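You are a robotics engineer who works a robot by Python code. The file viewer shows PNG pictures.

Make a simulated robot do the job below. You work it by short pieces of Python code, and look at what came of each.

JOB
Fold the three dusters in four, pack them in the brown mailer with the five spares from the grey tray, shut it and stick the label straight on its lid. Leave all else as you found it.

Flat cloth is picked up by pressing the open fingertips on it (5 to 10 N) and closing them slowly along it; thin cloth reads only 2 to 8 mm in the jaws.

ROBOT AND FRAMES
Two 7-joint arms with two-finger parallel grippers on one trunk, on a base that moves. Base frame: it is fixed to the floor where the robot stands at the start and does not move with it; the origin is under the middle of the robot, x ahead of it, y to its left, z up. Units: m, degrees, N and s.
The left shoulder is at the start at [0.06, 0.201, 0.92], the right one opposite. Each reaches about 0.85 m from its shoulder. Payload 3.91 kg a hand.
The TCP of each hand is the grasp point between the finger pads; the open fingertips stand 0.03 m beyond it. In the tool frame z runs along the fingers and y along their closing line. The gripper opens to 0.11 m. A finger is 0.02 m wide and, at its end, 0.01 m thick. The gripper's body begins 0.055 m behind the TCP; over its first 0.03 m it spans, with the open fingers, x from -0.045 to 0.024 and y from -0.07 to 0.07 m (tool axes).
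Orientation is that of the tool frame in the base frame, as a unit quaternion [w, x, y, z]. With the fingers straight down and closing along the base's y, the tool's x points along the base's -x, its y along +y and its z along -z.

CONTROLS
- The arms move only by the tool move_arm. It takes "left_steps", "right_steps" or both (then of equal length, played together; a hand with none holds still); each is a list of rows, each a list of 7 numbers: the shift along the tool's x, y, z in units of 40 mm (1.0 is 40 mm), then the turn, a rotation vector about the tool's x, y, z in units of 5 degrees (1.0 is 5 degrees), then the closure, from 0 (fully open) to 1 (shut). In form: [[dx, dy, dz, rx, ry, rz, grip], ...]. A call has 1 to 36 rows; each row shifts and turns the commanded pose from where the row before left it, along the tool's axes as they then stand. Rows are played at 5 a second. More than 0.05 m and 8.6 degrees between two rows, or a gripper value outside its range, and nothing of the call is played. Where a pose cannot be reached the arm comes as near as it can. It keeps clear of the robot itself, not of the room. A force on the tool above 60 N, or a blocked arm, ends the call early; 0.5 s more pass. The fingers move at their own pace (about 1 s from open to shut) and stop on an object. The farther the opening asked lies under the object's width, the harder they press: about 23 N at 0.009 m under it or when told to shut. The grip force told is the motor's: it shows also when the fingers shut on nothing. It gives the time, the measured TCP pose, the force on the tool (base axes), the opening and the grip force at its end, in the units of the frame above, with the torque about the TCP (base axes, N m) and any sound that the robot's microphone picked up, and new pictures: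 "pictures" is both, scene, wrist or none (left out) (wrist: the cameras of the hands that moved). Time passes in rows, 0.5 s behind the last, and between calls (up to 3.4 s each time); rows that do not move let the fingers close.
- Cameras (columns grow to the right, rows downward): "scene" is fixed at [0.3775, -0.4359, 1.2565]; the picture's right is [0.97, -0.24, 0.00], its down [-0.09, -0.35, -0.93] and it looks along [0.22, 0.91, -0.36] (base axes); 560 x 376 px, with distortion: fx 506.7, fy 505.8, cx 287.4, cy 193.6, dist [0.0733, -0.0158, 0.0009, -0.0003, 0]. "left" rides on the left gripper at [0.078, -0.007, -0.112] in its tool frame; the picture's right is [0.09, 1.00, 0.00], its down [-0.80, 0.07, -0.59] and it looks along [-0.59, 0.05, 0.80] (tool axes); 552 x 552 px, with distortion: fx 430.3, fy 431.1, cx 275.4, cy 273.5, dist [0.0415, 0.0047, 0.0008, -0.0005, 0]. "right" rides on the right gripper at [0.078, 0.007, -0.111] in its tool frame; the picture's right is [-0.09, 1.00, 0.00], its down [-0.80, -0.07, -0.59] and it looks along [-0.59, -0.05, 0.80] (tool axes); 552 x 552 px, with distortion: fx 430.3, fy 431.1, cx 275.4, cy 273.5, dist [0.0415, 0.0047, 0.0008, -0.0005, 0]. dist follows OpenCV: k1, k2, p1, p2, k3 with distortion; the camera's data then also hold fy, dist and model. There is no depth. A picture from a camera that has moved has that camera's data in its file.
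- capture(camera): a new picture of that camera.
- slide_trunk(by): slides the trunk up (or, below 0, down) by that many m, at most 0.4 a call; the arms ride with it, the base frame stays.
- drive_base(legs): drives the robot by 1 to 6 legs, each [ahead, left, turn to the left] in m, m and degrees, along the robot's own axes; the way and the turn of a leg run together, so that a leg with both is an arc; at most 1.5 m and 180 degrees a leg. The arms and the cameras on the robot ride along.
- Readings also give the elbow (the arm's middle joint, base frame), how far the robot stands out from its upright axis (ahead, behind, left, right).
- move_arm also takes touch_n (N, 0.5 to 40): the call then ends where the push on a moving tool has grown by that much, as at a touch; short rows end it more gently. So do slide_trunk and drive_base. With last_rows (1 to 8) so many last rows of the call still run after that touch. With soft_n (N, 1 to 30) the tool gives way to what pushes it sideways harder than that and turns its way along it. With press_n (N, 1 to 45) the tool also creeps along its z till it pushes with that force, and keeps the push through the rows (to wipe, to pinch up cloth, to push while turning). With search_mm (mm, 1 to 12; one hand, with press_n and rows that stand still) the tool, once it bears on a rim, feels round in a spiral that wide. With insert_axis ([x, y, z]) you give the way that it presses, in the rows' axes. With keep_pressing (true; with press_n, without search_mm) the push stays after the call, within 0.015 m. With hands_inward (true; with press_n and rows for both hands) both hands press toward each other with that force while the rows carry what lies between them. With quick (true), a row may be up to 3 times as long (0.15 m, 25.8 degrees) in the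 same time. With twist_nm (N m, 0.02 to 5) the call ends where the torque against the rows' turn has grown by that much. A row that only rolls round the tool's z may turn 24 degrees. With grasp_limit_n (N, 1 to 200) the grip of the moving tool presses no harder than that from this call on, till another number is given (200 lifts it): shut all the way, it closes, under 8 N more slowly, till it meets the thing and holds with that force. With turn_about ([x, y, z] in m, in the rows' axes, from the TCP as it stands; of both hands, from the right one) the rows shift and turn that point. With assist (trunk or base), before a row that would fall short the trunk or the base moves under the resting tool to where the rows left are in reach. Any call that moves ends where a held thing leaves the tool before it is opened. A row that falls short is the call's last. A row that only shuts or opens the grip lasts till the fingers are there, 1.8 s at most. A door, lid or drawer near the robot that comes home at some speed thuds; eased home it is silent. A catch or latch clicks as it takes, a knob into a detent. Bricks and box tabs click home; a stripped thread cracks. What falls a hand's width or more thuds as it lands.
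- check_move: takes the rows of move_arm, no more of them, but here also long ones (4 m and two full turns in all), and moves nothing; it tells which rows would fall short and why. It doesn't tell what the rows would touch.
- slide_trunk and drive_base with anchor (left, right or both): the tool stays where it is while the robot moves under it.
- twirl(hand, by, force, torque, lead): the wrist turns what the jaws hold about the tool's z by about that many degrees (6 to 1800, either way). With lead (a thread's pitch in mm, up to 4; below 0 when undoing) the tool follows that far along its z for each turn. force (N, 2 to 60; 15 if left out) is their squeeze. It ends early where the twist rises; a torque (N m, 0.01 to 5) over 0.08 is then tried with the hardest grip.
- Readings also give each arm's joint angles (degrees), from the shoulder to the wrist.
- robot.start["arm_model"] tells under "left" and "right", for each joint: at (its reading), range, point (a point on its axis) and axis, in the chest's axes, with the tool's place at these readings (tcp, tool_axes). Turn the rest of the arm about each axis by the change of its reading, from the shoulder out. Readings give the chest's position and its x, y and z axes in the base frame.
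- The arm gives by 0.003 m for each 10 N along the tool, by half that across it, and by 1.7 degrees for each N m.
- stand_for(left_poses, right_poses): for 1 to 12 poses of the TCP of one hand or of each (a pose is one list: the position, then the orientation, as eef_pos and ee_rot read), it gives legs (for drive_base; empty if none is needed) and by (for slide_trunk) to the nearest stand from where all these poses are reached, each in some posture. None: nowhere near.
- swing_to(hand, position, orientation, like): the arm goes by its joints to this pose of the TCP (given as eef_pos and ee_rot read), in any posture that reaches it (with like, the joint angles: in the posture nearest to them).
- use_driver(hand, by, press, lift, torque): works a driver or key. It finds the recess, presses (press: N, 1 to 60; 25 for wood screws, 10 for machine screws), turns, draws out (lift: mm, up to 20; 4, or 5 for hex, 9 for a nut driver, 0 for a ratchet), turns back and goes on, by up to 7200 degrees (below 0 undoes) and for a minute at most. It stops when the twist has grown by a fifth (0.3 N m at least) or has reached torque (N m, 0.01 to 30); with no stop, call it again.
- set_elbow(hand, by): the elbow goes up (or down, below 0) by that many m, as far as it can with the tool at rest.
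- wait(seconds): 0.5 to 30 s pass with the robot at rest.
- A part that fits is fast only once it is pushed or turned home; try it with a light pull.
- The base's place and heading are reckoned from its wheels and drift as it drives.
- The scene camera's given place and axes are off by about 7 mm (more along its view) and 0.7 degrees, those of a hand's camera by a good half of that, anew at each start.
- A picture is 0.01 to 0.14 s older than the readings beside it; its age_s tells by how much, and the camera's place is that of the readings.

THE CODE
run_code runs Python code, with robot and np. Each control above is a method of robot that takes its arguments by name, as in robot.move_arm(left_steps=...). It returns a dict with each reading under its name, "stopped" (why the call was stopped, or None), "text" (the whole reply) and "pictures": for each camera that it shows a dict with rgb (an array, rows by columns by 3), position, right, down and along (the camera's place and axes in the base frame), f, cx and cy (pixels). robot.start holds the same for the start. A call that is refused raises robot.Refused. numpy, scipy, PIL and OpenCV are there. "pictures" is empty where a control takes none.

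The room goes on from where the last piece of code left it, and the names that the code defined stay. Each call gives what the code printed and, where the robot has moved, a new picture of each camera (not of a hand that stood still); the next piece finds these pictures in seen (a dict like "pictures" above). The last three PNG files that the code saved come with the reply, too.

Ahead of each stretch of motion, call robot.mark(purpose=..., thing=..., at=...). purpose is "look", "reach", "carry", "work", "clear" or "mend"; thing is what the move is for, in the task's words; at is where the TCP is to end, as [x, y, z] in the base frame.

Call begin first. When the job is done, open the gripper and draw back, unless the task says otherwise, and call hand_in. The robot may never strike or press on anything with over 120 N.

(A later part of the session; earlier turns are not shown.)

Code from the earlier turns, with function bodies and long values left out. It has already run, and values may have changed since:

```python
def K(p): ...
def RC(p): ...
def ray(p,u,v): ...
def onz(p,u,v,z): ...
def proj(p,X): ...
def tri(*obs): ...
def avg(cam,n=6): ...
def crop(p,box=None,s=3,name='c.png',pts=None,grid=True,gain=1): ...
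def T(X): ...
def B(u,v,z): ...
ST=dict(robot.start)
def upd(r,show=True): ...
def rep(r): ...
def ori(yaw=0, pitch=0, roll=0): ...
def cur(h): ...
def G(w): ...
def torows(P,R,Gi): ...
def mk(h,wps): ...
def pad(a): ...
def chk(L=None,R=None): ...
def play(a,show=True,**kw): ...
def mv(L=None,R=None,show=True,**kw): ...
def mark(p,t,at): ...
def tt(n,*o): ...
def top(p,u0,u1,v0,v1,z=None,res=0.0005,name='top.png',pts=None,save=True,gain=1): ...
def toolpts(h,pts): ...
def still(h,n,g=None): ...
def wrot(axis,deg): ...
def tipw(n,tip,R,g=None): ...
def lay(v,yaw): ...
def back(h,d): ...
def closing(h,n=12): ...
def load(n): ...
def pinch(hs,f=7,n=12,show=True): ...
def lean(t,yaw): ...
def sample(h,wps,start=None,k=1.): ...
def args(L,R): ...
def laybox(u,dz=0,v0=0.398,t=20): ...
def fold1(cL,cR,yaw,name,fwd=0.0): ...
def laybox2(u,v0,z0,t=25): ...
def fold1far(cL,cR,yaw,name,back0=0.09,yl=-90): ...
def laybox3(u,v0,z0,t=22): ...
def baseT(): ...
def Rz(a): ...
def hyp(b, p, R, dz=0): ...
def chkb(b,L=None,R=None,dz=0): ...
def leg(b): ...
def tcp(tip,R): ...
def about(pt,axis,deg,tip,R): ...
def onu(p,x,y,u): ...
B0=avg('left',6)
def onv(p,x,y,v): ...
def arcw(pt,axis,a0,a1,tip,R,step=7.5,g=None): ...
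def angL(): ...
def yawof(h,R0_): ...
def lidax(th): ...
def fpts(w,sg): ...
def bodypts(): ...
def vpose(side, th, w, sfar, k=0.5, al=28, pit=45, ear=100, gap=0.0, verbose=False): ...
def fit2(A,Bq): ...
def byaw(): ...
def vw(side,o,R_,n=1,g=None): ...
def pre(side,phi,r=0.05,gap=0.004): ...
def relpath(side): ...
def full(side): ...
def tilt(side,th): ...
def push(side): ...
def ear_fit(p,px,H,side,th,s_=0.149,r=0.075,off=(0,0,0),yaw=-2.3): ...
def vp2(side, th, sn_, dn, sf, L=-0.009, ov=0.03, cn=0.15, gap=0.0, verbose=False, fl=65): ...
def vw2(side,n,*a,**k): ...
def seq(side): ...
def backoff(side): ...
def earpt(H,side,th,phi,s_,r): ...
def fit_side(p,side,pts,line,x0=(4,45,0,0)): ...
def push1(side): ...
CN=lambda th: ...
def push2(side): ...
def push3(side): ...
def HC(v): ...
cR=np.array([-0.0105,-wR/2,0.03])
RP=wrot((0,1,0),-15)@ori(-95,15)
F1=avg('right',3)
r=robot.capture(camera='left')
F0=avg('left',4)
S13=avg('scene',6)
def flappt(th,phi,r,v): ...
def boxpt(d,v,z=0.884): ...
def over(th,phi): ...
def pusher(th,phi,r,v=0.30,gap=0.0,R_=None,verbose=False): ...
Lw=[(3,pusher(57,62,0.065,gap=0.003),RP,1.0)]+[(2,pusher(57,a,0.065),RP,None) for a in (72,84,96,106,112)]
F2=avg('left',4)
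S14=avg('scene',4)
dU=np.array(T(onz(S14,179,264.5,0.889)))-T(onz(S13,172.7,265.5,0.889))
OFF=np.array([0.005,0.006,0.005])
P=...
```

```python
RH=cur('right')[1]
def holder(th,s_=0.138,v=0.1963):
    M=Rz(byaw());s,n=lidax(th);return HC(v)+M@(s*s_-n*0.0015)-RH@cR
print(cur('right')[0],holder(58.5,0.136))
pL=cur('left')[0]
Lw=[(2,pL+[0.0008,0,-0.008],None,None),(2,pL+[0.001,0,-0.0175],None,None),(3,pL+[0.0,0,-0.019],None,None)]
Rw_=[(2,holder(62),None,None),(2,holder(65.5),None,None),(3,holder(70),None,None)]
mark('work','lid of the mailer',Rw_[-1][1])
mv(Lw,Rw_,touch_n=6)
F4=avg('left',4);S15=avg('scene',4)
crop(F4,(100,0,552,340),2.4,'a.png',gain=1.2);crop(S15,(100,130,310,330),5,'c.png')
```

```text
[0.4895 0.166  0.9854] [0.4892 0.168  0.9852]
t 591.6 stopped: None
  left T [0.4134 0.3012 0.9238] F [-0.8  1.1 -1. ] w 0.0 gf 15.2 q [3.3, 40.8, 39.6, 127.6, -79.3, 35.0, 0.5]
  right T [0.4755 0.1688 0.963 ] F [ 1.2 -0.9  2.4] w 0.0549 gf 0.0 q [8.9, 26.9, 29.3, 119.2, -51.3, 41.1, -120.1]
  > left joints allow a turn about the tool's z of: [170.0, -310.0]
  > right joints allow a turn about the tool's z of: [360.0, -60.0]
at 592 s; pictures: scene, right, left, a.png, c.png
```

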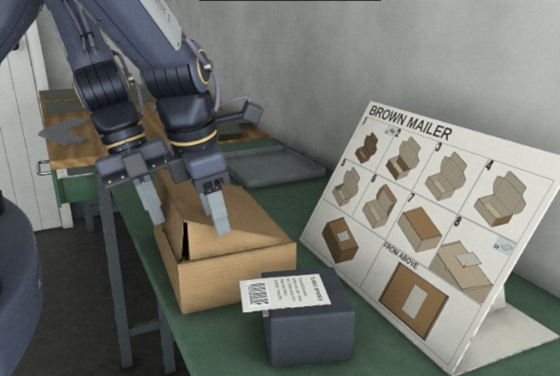

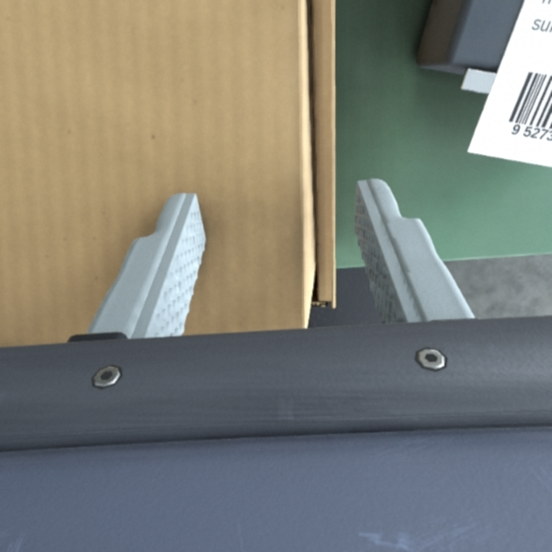

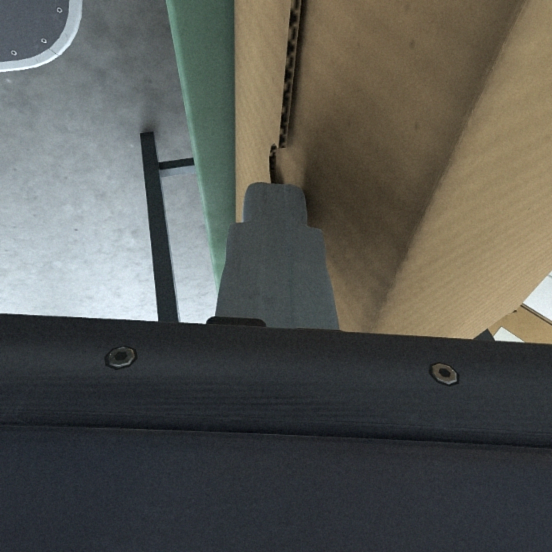

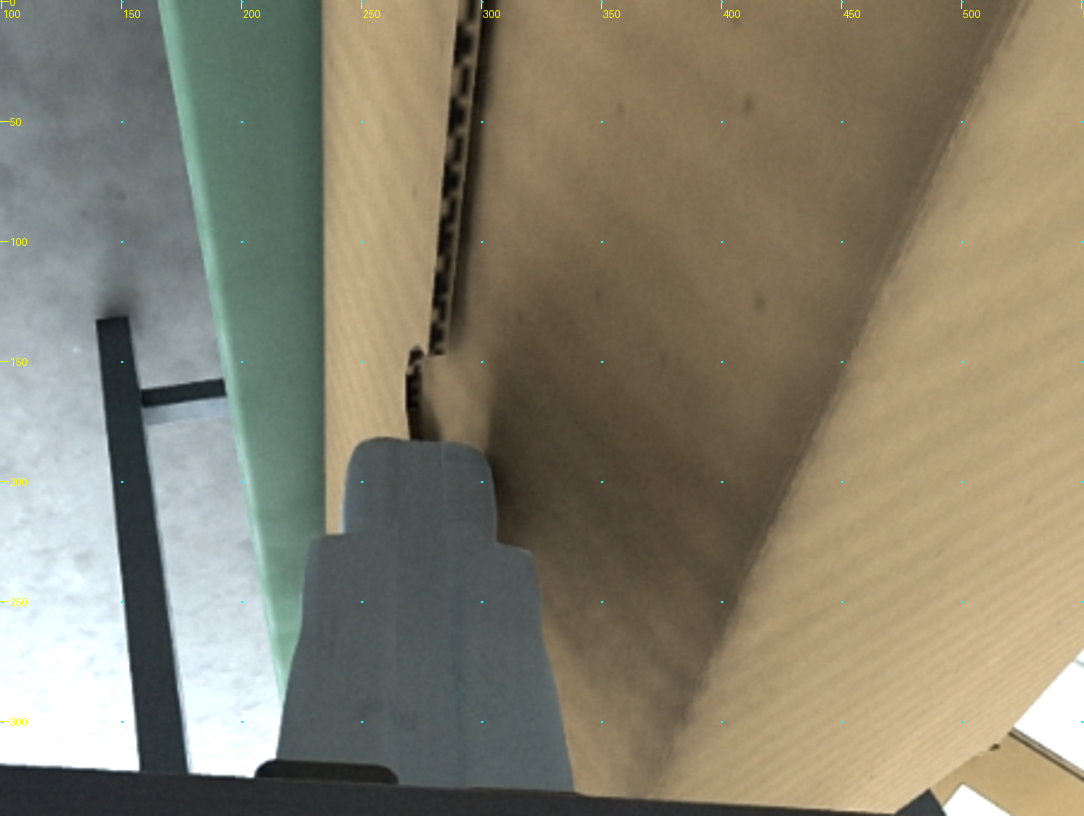

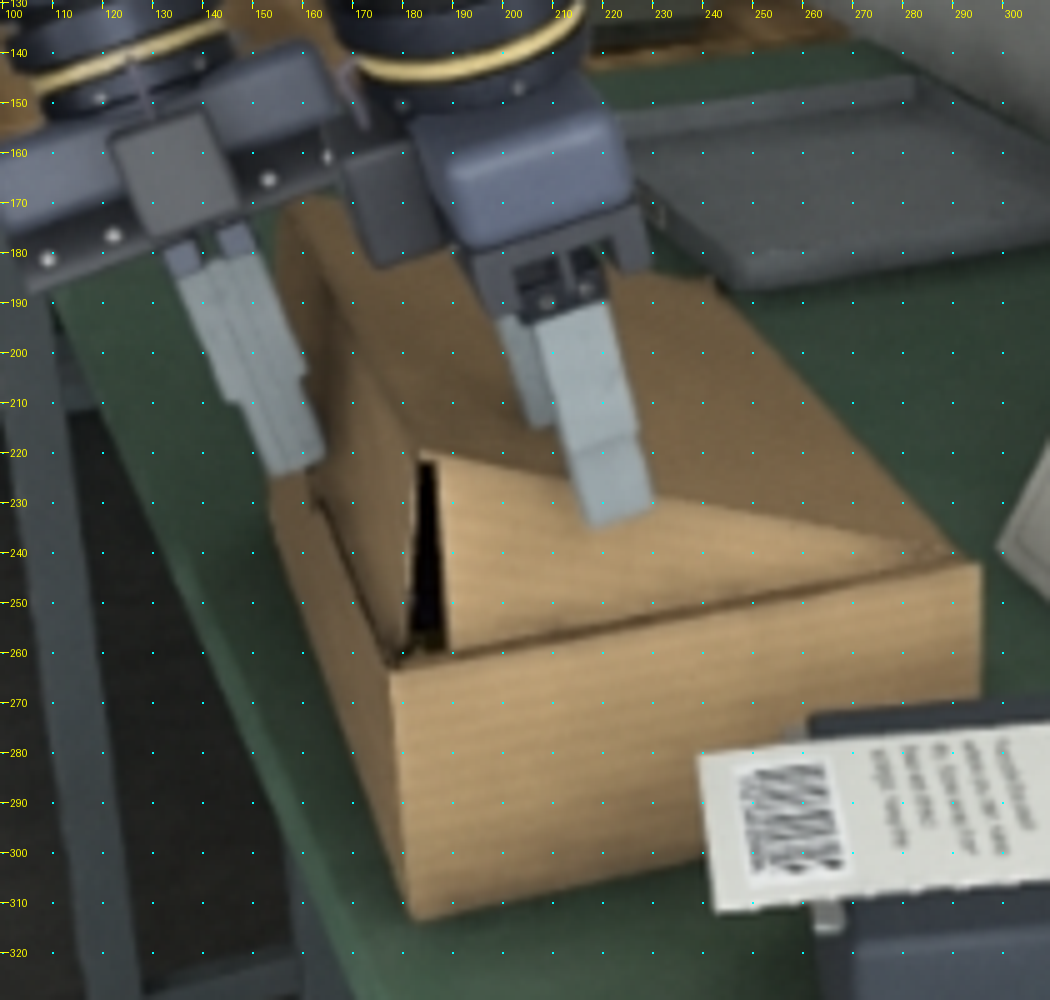

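```python
HR=np.array([0.6015,0.159,0.884]);HL=np.array([0.6125,0.4215,0.884])
pL=cur('left')[0]
Lw=[(2,pL+[-0.015,0.003,0.008],None,None),(6,pL+[-0.02,0.05,0.06],None,None)]
Rw_=[(2,holder(74),None,None),(2,holder(79,0.14),None,None),(2,holder(84,0.142),None,None),(2,holder(88,0.143),None,None)]
mv(Lw,Rw_,touch_n=9)
if ST['stopped'] is None:
    mv(R=[(4,holder(90,0.143)+[0,0,-0.003],None,None)],touch_n=8)
F5=avg('left',4);S16=avg('scene',4);F6=avg('right',4)
crop(F5,(0,0,552,340),2,'a.png',gain=1.2);crop(F6,(0,0,552,340),2,'b.png');crop(S16,(100,130,310,330),5,'c.png');p,Rr=cur('right');print(p+Rr@cR)
```

```text
t 595.6 stopped: None
  left T [0.3935 0.3511 0.984 ] F [0.2 0.6 0. ] w 0.0 gf 15.5 q [19.3, 24.4, 53.8, 132.1, -56.1, 36.7, -22.2]
  right T [0.4615 0.1711 0.9184] F [1.2 0.  1.8] w 0.0551 gf 0.4 q [5.8, 31.6, 23.1, 123.5, -61.8, 34.0, -109.9]
  > left joints allow a turn about the tool's z of: [160.0, -310.0]
  > right joints allow a turn about the tool's z of: [360.0, -70.0]
t 596.7 stopped: None
  left T [0.3935 0.3511 0.9838] F [ 0.3  0.3 -0.1] w 0.0 gf 15.1 q [19.3, 24.5, 53.7, 132.1, -56.2, 36.7, -22.2]
  right T [0.4617 0.1712 0.9116] F [-1.9 -0.1  2.1] w 0.055 gf 0.3 q [5.5, 32.8, 22.3, 123.4, -63.2, 33.3, -109.0]
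  > right joints allow a turn about the tool's z of: [360.0, -70.0]
[0.459  0.2019 0.8827]
at 597 s; pictures: scene, right, left, a.png, b.png, c.png
```

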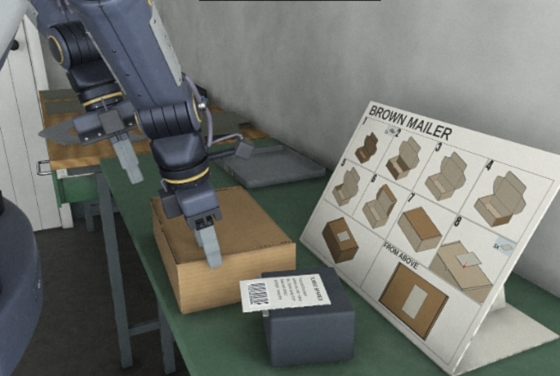

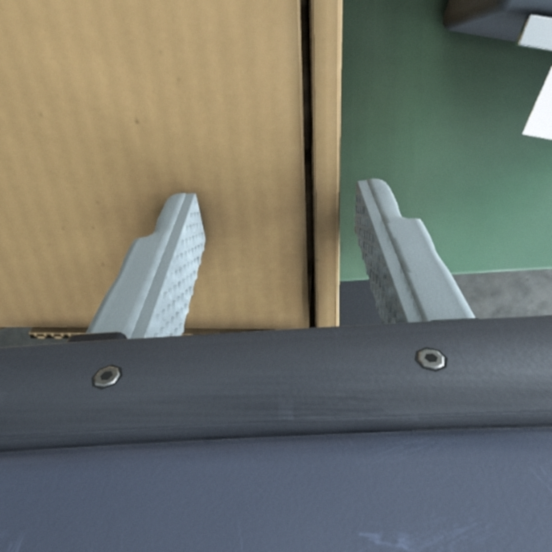

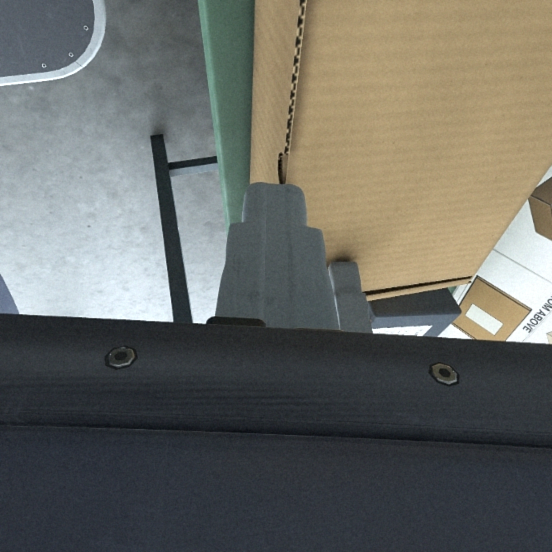

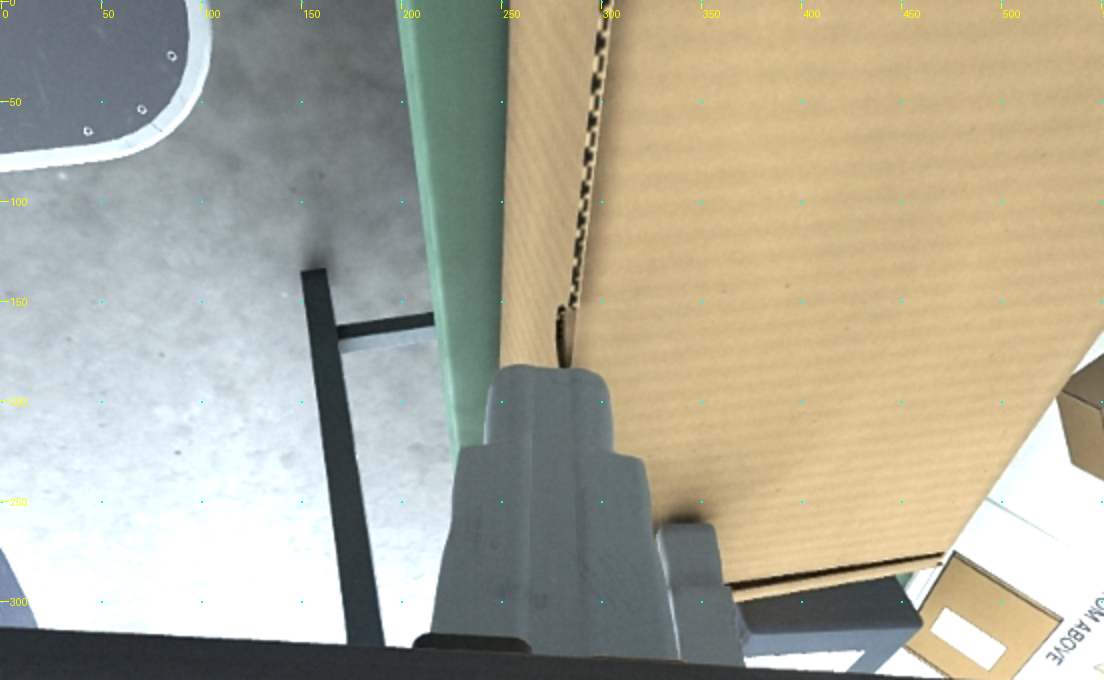

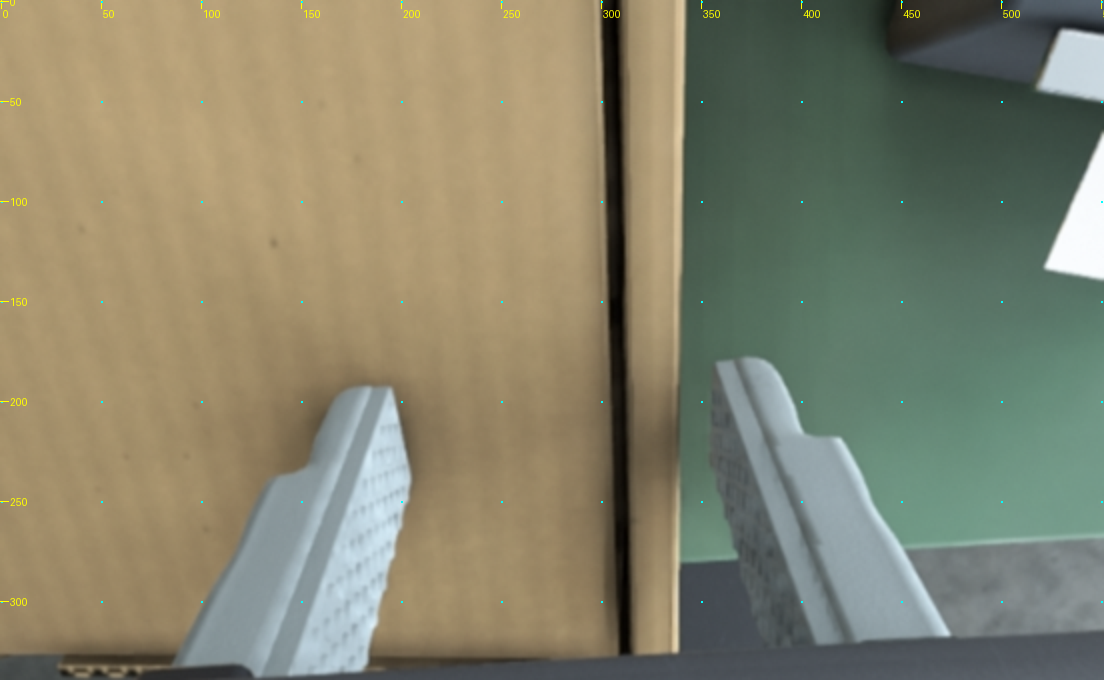

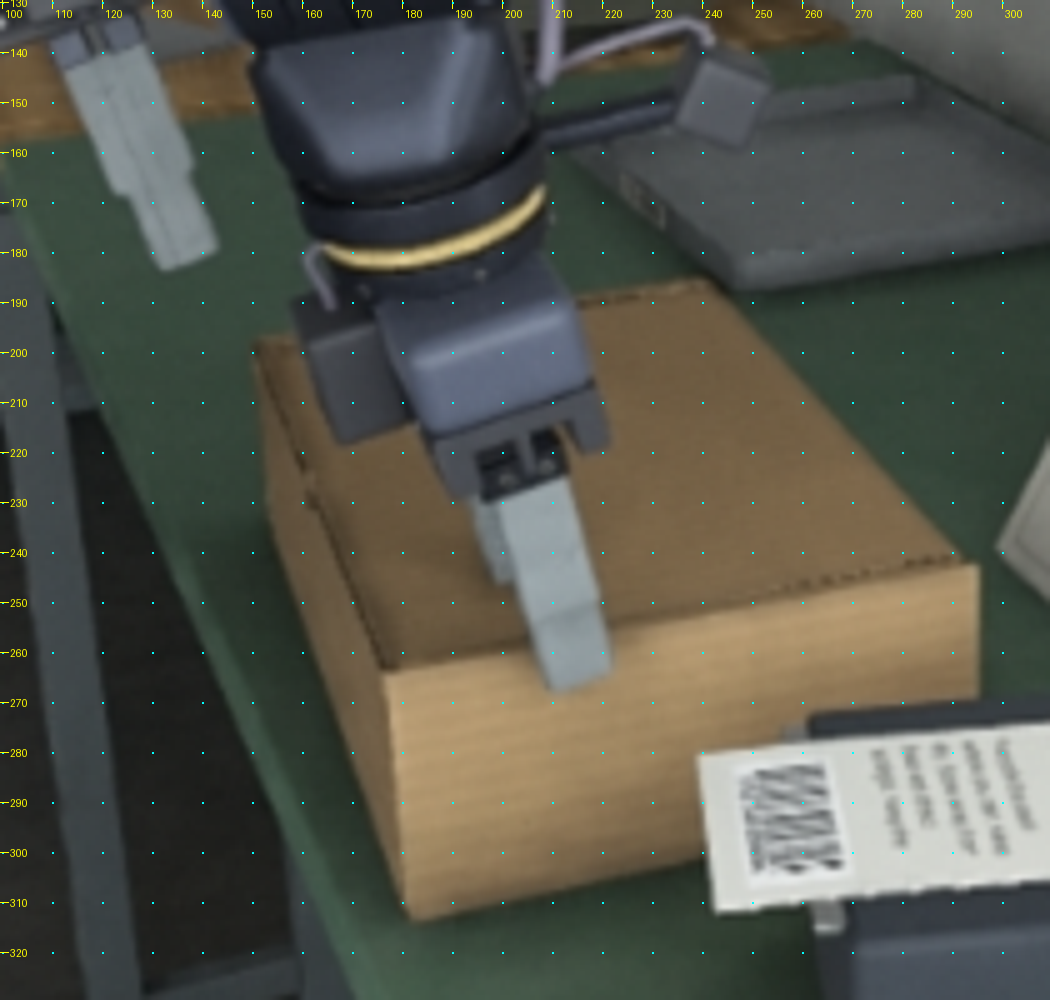

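```python
crop(B0,(140,30,280,120),8,'a.png',gain=0.9);crop(S16,(230,255,365,376),8,'b.png');crop(seen['right'] if False else F1,(390,0,552,220),5,'c.png',gain=0.9)
NL=tt('near left',(F1,446.5,173),(F6,522,133.5),(S16,238.7,280.3))
tt('near left hand cams',(F1,446.5,173),(F6,522,133.5),(B0,163,54))
print(T(F1['position']),T(F6['position']))
```

```text
near left [0.4879 0.0904 0.8811] [0.0004, 0.0006, 0.0009]
near left hand cams [0.4815 0.0852 0.8632] [0.0017, 0.0029, 0.0041]
[0.5432 0.145  1.11  ] [0.5156 0.1503 1.0355]
at 597 s; pictures: a.png, b.png, c.png
```

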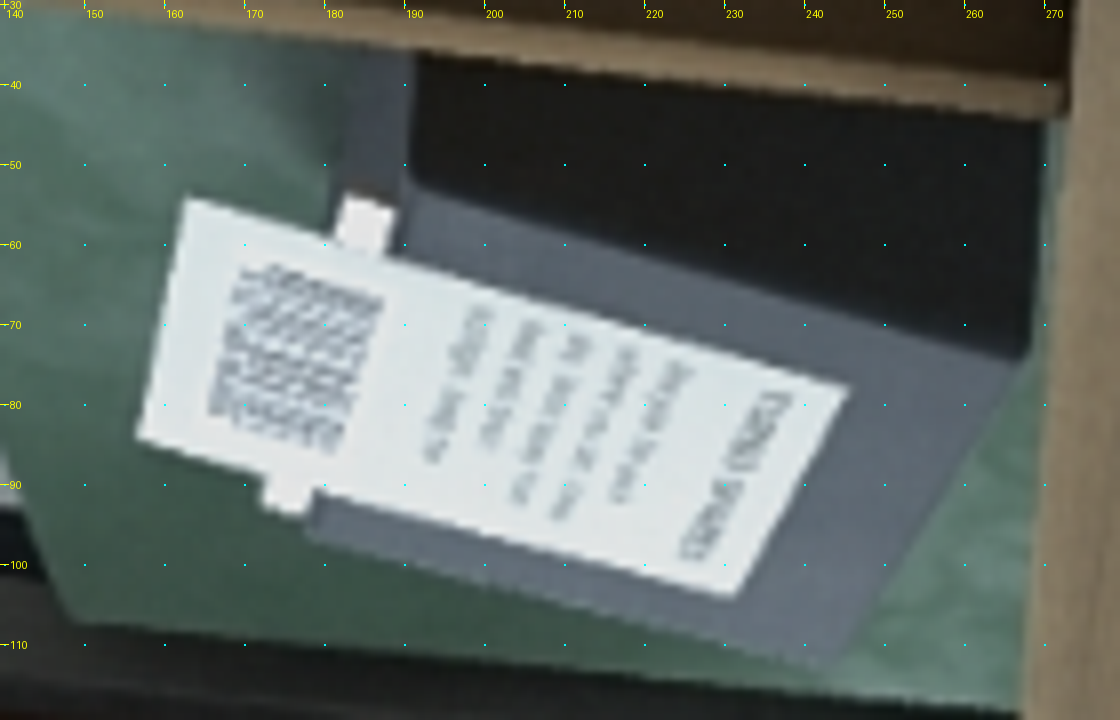

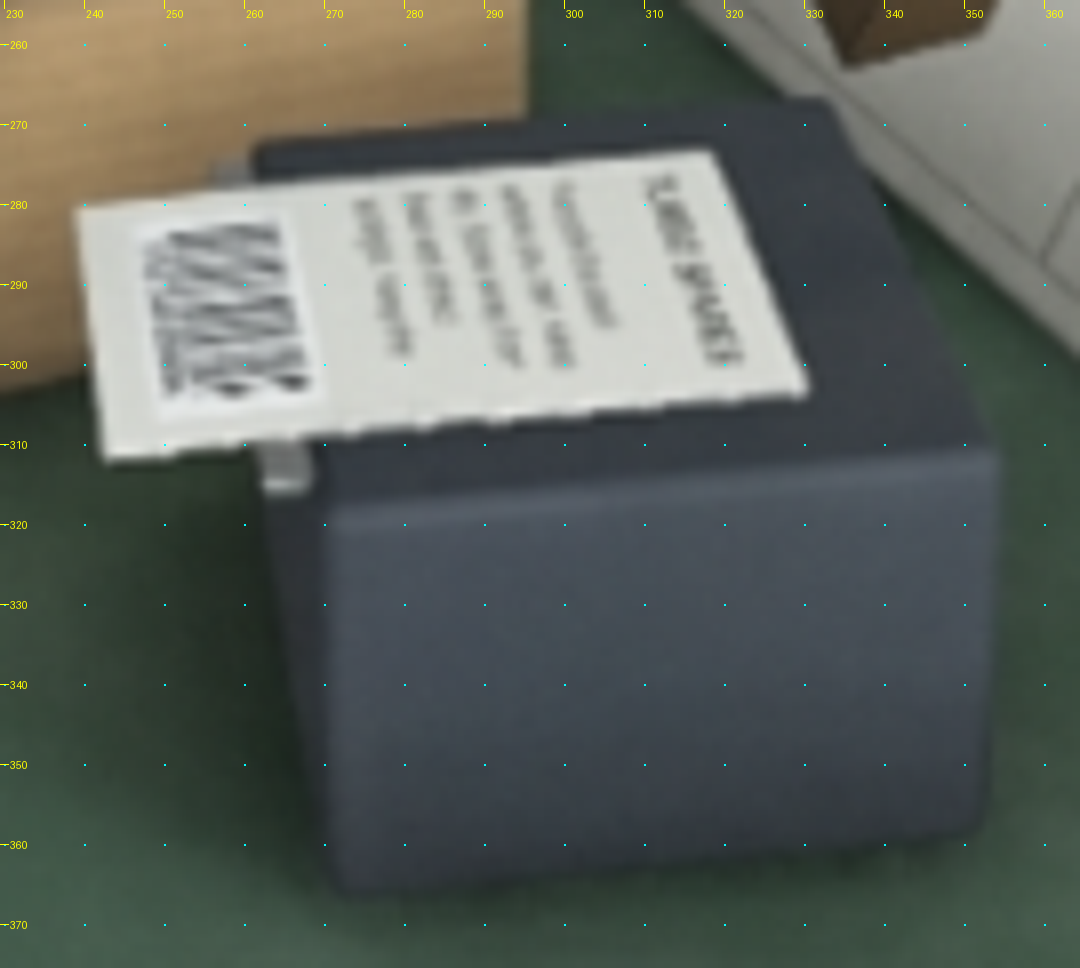

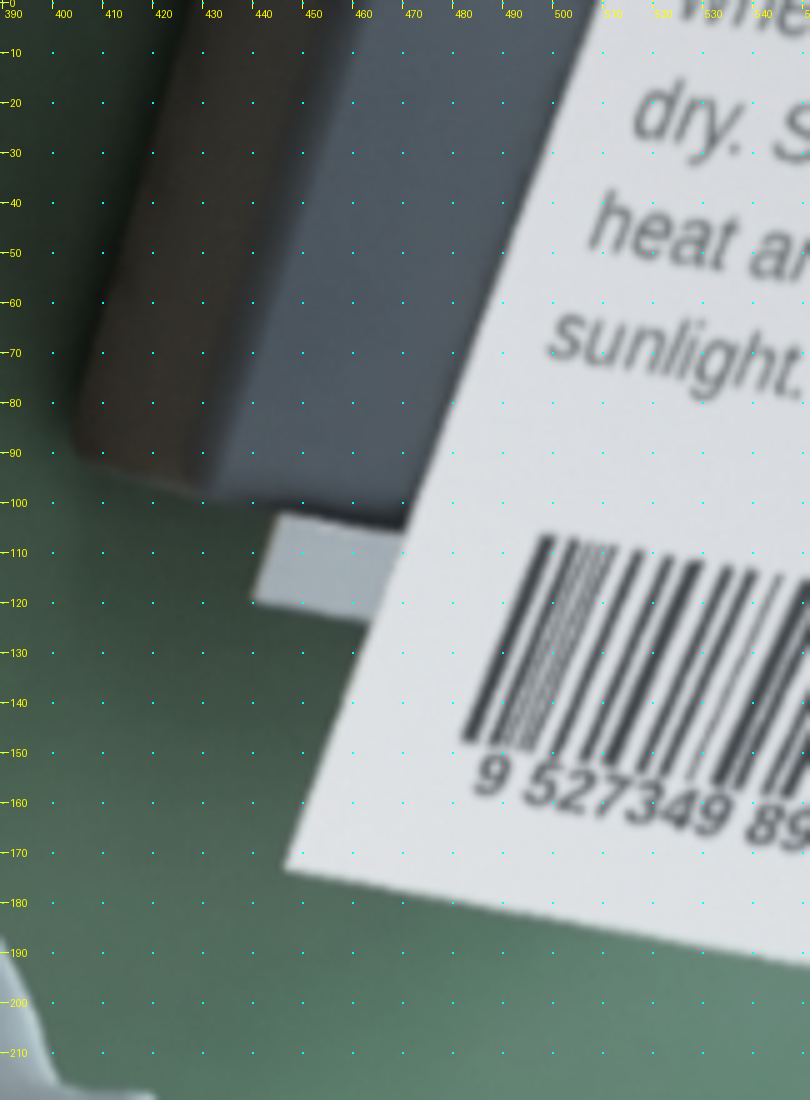

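```python
tt('NL F1+F6',(F1,446.5,173),(F6,522,133.5))
for z in (0.872,0.876,0.880):
    print(z,'F1',T(onz(F1,446.5,173,z)),'F6',T(onz(F6,522,133.5,z)))
z=0.877
c=[T(onz(F1,*q,z)) for q in ((446.5,173),(507.5,0),(551,192.5),(440,119.5),(445.5,102))];print(np.array(c))
d=c[1]-c[0];print('dir',np.degrees(np.arctan2(d[1],d[0])));d=c[0]-c[2];print('edge dir',np.degrees(np.arctan2(d[1],d[0]))-90)
cs=np.array([T(onz(S16,*q,z+0.005))-[0.005,0.006,0] for q in ((238.7,280.3),(318.3,273),(330.5,304),(242.3,312))]);print(cs,[np.linalg.norm(cs[i]-cs[(i+1)%4]) for i in range(4)])
d=cs[1]-cs[0]+cs[2]-cs[3];print(np.degrees(np.arctan2(d[1],d[0])))
# dispenser height from the scene camera
b0=T(onz(S16,352,358.5,0.806));print(b0,onv(S16,354,311,b0[1]))
cb=np.array([T(onz(B0,*q,0.873)) for q in ((162.5,54),(245.7,77.7),(231,104),(156.3,84.2))]);print(cb,[np.linalg.norm(cb[i]-cb[(i+1)%4]) for i in range(4)])
```

```text
NL F1+F6 [0.4868 0.0897 0.8785] [0.0, 0.0]
0.872 F1 [0.4852 0.0881 0.872 ] F6 [0.4857 0.0872 0.872 ]
0.876 F1 [0.4862 0.0891 0.876 ] F6 [0.4864 0.0888 0.876 ]
0.88 F1 [0.4872 0.09   0.88  ] F6 [0.4872 0.0903 0.88  ]
[[0.4865 0.0893 0.877 ]
 [0.5579 0.0669 0.877 ]
 [0.4702 0.039  0.877 ]
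 [0.5131 0.0931 0.877 ]
 [0.5207 0.0908 0.877 ]]
dir -17.3948509513072
edge dir -17.931233279891202
[[ 0.4832  0.0826  0.882 ]
 [ 0.5945  0.0512  0.882 ]
 [ 0.5701 -0.0252  0.882 ]
 [ 0.4601  0.0081  0.882 ]] [np.float64(0.11561602929736353), np.float64(0.08025724011249842), np.float64(0.11499325740709598), np.float64(0.07801046857278827)]
-16.283920331248563
[ 0.5965 -0.0433  0.806 ] [ 0.5959 -0.0433  0.88  ]
[[ 0.4804  0.0996  0.873 ]
 [ 0.5892  0.0674  0.873 ]
 [ 0.5659 -0.0047  0.873 ]
 [ 0.4576  0.0285  0.873 ]] [np.float64(0.11344627651774153), np.float64(0.07575706125982343), np.float64(0.11325850519695185), np.float64(0.07461353648987606)]
at 597 s; pictures: none, as the robot has not moved
```

```python
pR=cur('right')[0]
mark('work','lid of the mailer',pR+[0,0,-0.005])
mv(R=[(4,pR+[0,0,-0.007],None,None)],touch_n=4)
p,Rr=cur('right');print('contact',p+Rr@cR)
mark('clear','lid of the mailer',(0.46,0.14,0.98))
mv(R=[(2,p+[0,0,0.012],None,None),(5,np.array([0.465,0.135,0.985]),wrot((0,0,1),-35)@Rr,G(0.035))])
F7=avg('left',4);S17=avg('scene',6);F8=avg('right',4)
crop(F7,(0,0,552,340),2,'a.png',gain=1.2);crop(F8,(0,0,552,340),2,'b.png');crop(S17,(100,130,310,330),5,'c.png')
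```

```text
t 597.7 stopped: stopped in row 3 (right hand): the force on the tool changed by as much as was asked; the commanded pose now lies on the row's line, as far along as the tool got
  left T [0.3936 0.351  0.9838] F [0.2 0.3 0. ] w 0.0 gf 15.2 q [19.3, 24.5, 53.8, 132.1, -56.1, 36.7, -22.2]
  right T [0.4624 0.1713 0.9115] F [-0.9 -0.7  0.7] w 0.0549 gf 0.0 q [5.4, 32.8, 22.2, 123.3, -63.2, 33.4, -109.0]
  > right joints allow a turn about the tool's z of: [360.0, -70.0]
  > stopped in row 3 (right hand): the force on the tool changed by as much as was asked; the commanded pose now lies on the row's line, as far along as the tool got
contact [0.4597 0.2019 0.8826]
t 599.6 stopped: None
  left T [0.3936 0.3511 0.9837] F [0.2 0.4 0. ] w 0.0 gf 15.3 q [19.3, 24.5, 53.7, 132.1, -56.1, 36.7, -22.2]
  right T [0.4654 0.1349 0.9847] F [-0.2 -0.1 -0.4] w 0.0383 gf 0.0 q [2.2, 20.7, 21.4, 120.0, -48.6, 46.7, -89.0]
  > right joints allow a turn about the tool's z of: [360.0, -90.0]
at 600 s; pictures: scene, right, a.png, b.png, c.png
```

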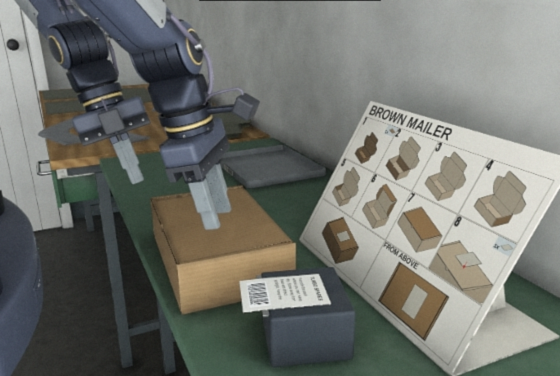

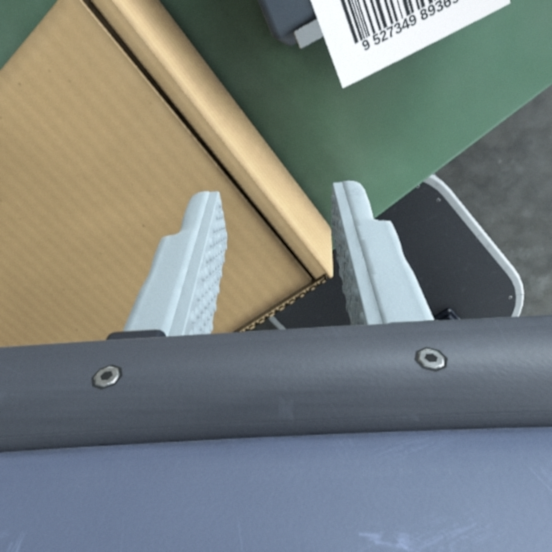

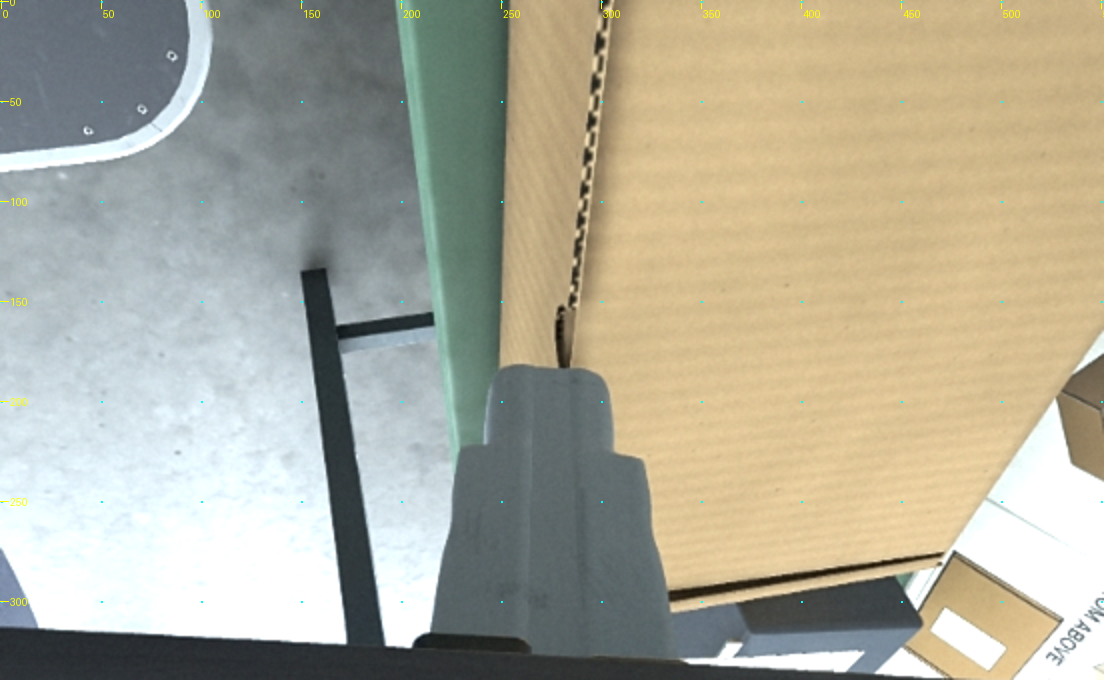

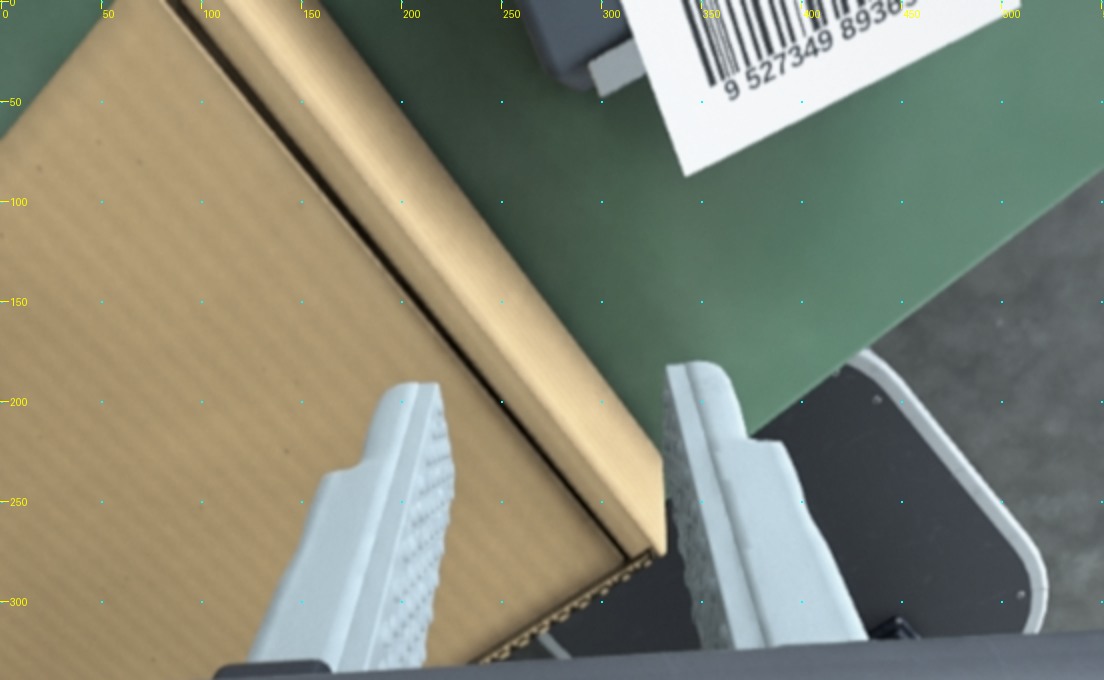

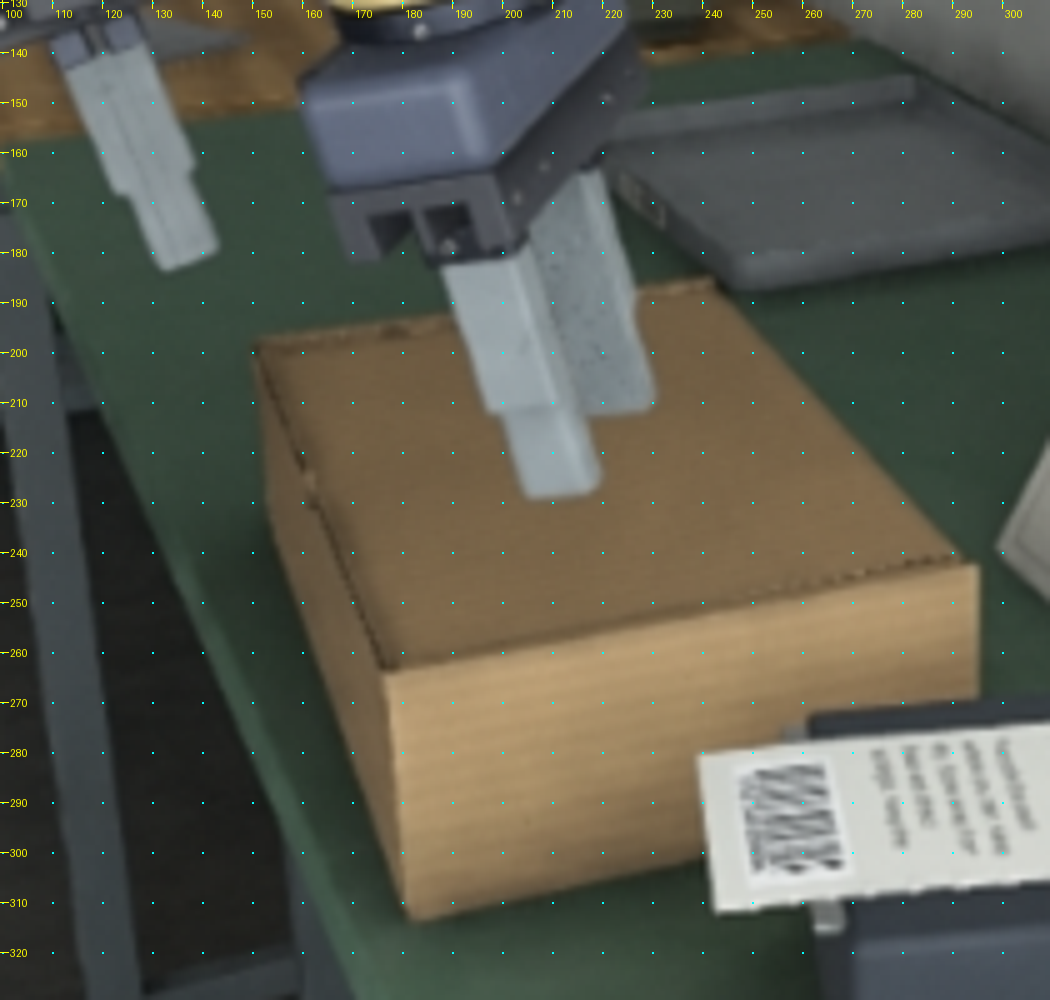

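```python
NL=tt('NL',(F1,446.5,173),(F6,522,133.5),(F8,342,87.5))
e=T(onz(F8,509,4,NL[2]));d=NL-e;print('edge dir',np.degrees(np.arctan2(d[1],d[0]))-90)
e=T(onz(F8,311,0,NL[2]));d=e-NL;print('side dir',np.degrees(np.arctan2(d[1],d[0])))
def hori(yaw,down=0):
    z=np.array([np.cos(np.radians(yaw))*np.cos(np.radians(down)),np.sin(np.radians(yaw))*np.cos(np.radians(down)),-np.sin(np.radians(down))])
    x=np.array([np.sin(np.radians(yaw)),-np.cos(np.radians(yaw)),0]);return np.c_[x,np.cross(z,x),z]
b=(-0.08,0.29,0)
RLp=wrot((0,1,0),-8)@ori(-90,5)
chkb(b,L=[(tcp((0.53,0.33,1.0),RLp),RLp),(tcp((0.58,0.29,0.886),RLp),RLp),(tcp((0.47,0.29,0.886),RLp),RLp)],
 R=[(tcp((0.42,0.07,0.90),hori(-17.5,20)),hori(-17.5,20)),(tcp((0.492,0.047,0.877),hori(-17.5)),hori(-17.5)),(tcp((0.46,0.06,0.93),hori(-17.5)),hori(-17.5)),(tcp((0.475,0.29,0.93),hori(-2.5,5)),hori(-2.5,5)),(tcp((0.475,0.29,0.90),hori(-2.5,10)),hori(-2.5,10)),(tcp((0.40,0.29,0.91),hori(-2.5,10)),hori(-2.5,10))])
```

```text
NL [0.4856 0.0881 0.8734] [0.0004, 0.0005, 0.0003]
edge dir -18.423272288086125
side dir -18.606371241885682
every row is in reach
at 600 s; pictures: scene
```

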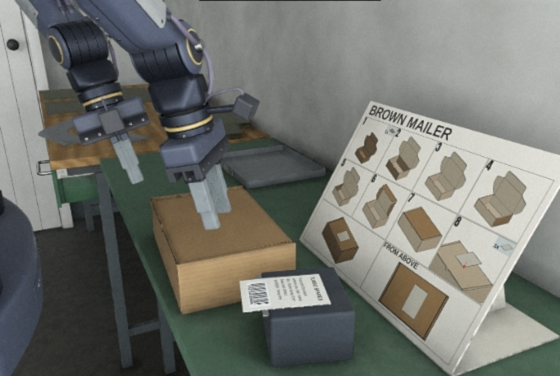

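```python
mark('reach','label on the dispenser',(0.464,0.056,0.877))
r=robot.drive_base(legs=[leg(b)]);upd(r);print(baseT())
YL=-18.0;dL=np.array([np.cos(np.radians(YL)),np.sin(np.radians(YL)),0]);rL=np.array([dL[1],-dL[0],0])
NC=np.array([0.486,0.0887,0.876])+0.0385*rL;print('near edge centre',NC)
RG=hori(YL,2)
Rw_=[tipw(14,NC-0.03*dL+[0,0,0.006],RG,G(0.022))]
Lw=[tipw(14,(0.515,0.30,1.0),RLp)]
chk(Lw,Rw_);mv(Lw,Rw_)
G0=avg('left',4);G1=avg('right',6);S18=avg('scene',6)
crop(G0,(0,0,552,340),2,'a.png',gain=1.1);crop(G1,(100,0,450,340),3,'b.png');crop(S18,(100,170,370,376),4,'c.png');print(T(ST['left_elbow']),T(ST['right_elbow']))
```

```text
t 601.3 stopped: None
  left T [0.26   0.3437 0.9839] F [0.3 0.1 0.1] w 0.0 gf 15.1 q [19.3, 24.5, 53.7, 132.1, -56.1, 36.7, -22.2]
  right T [0.3302 0.1276 0.9847] F [-0.2 -0.2 -0.5] w 0.0353 gf 0.1 q [2.1, 20.8, 21.4, 119.9, -48.8, 46.7, -88.8]
(np.float64(-0.07827497522201123), np.float64(0.2846314779745795), 0.20000000000000107)
near edge centre [0.4741 0.0521 0.876 ]
left_steps 14 max step 0.0244 0.95
right_steps 14 max step 0.013600000000000001 7.0
right hand would fall short: row 10, 11, 12 (row 10: joint 5 at its end (1 is at the shoulder); short by 0.012 m and 7.0 degrees; another posture of the arm reaches the last pose; with assist the robot looks for a place from which the rows are in reach)
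t 604.2 stopped: None
  left T [0.4535 0.3117 1.0185] F [0.4 0.1 0. ] w 0.0 gf 14.9 q [5.0, 48.2, 45.9, 85.0, -53.6, 65.9, -38.4]
  right T [0.3896 0.0893 0.9159] F [-0.6  0.  -0.3] w 0.0263 gf 0.0 q [28.4, 50.1, 30.0, 137.8, -164.5, 74.2, 27.7]
  > right hand out of reach, approached as far as the arm can: row 10 (row 10: joint 5 at its end (1 is at the shoulder); short by 0.012 m and 7.0 degrees)
  > left joints allow a turn about the tool's z of: [140.0, -280.0]
  > right joints allow a turn about the tool's z of: [150.0, -210.0]
[0.2338 0.585  1.283 ] [ 0.2106 -0.1055  1.24  ]
at 604 s; pictures: scene, right, left, a.png, b.png, c.png
```

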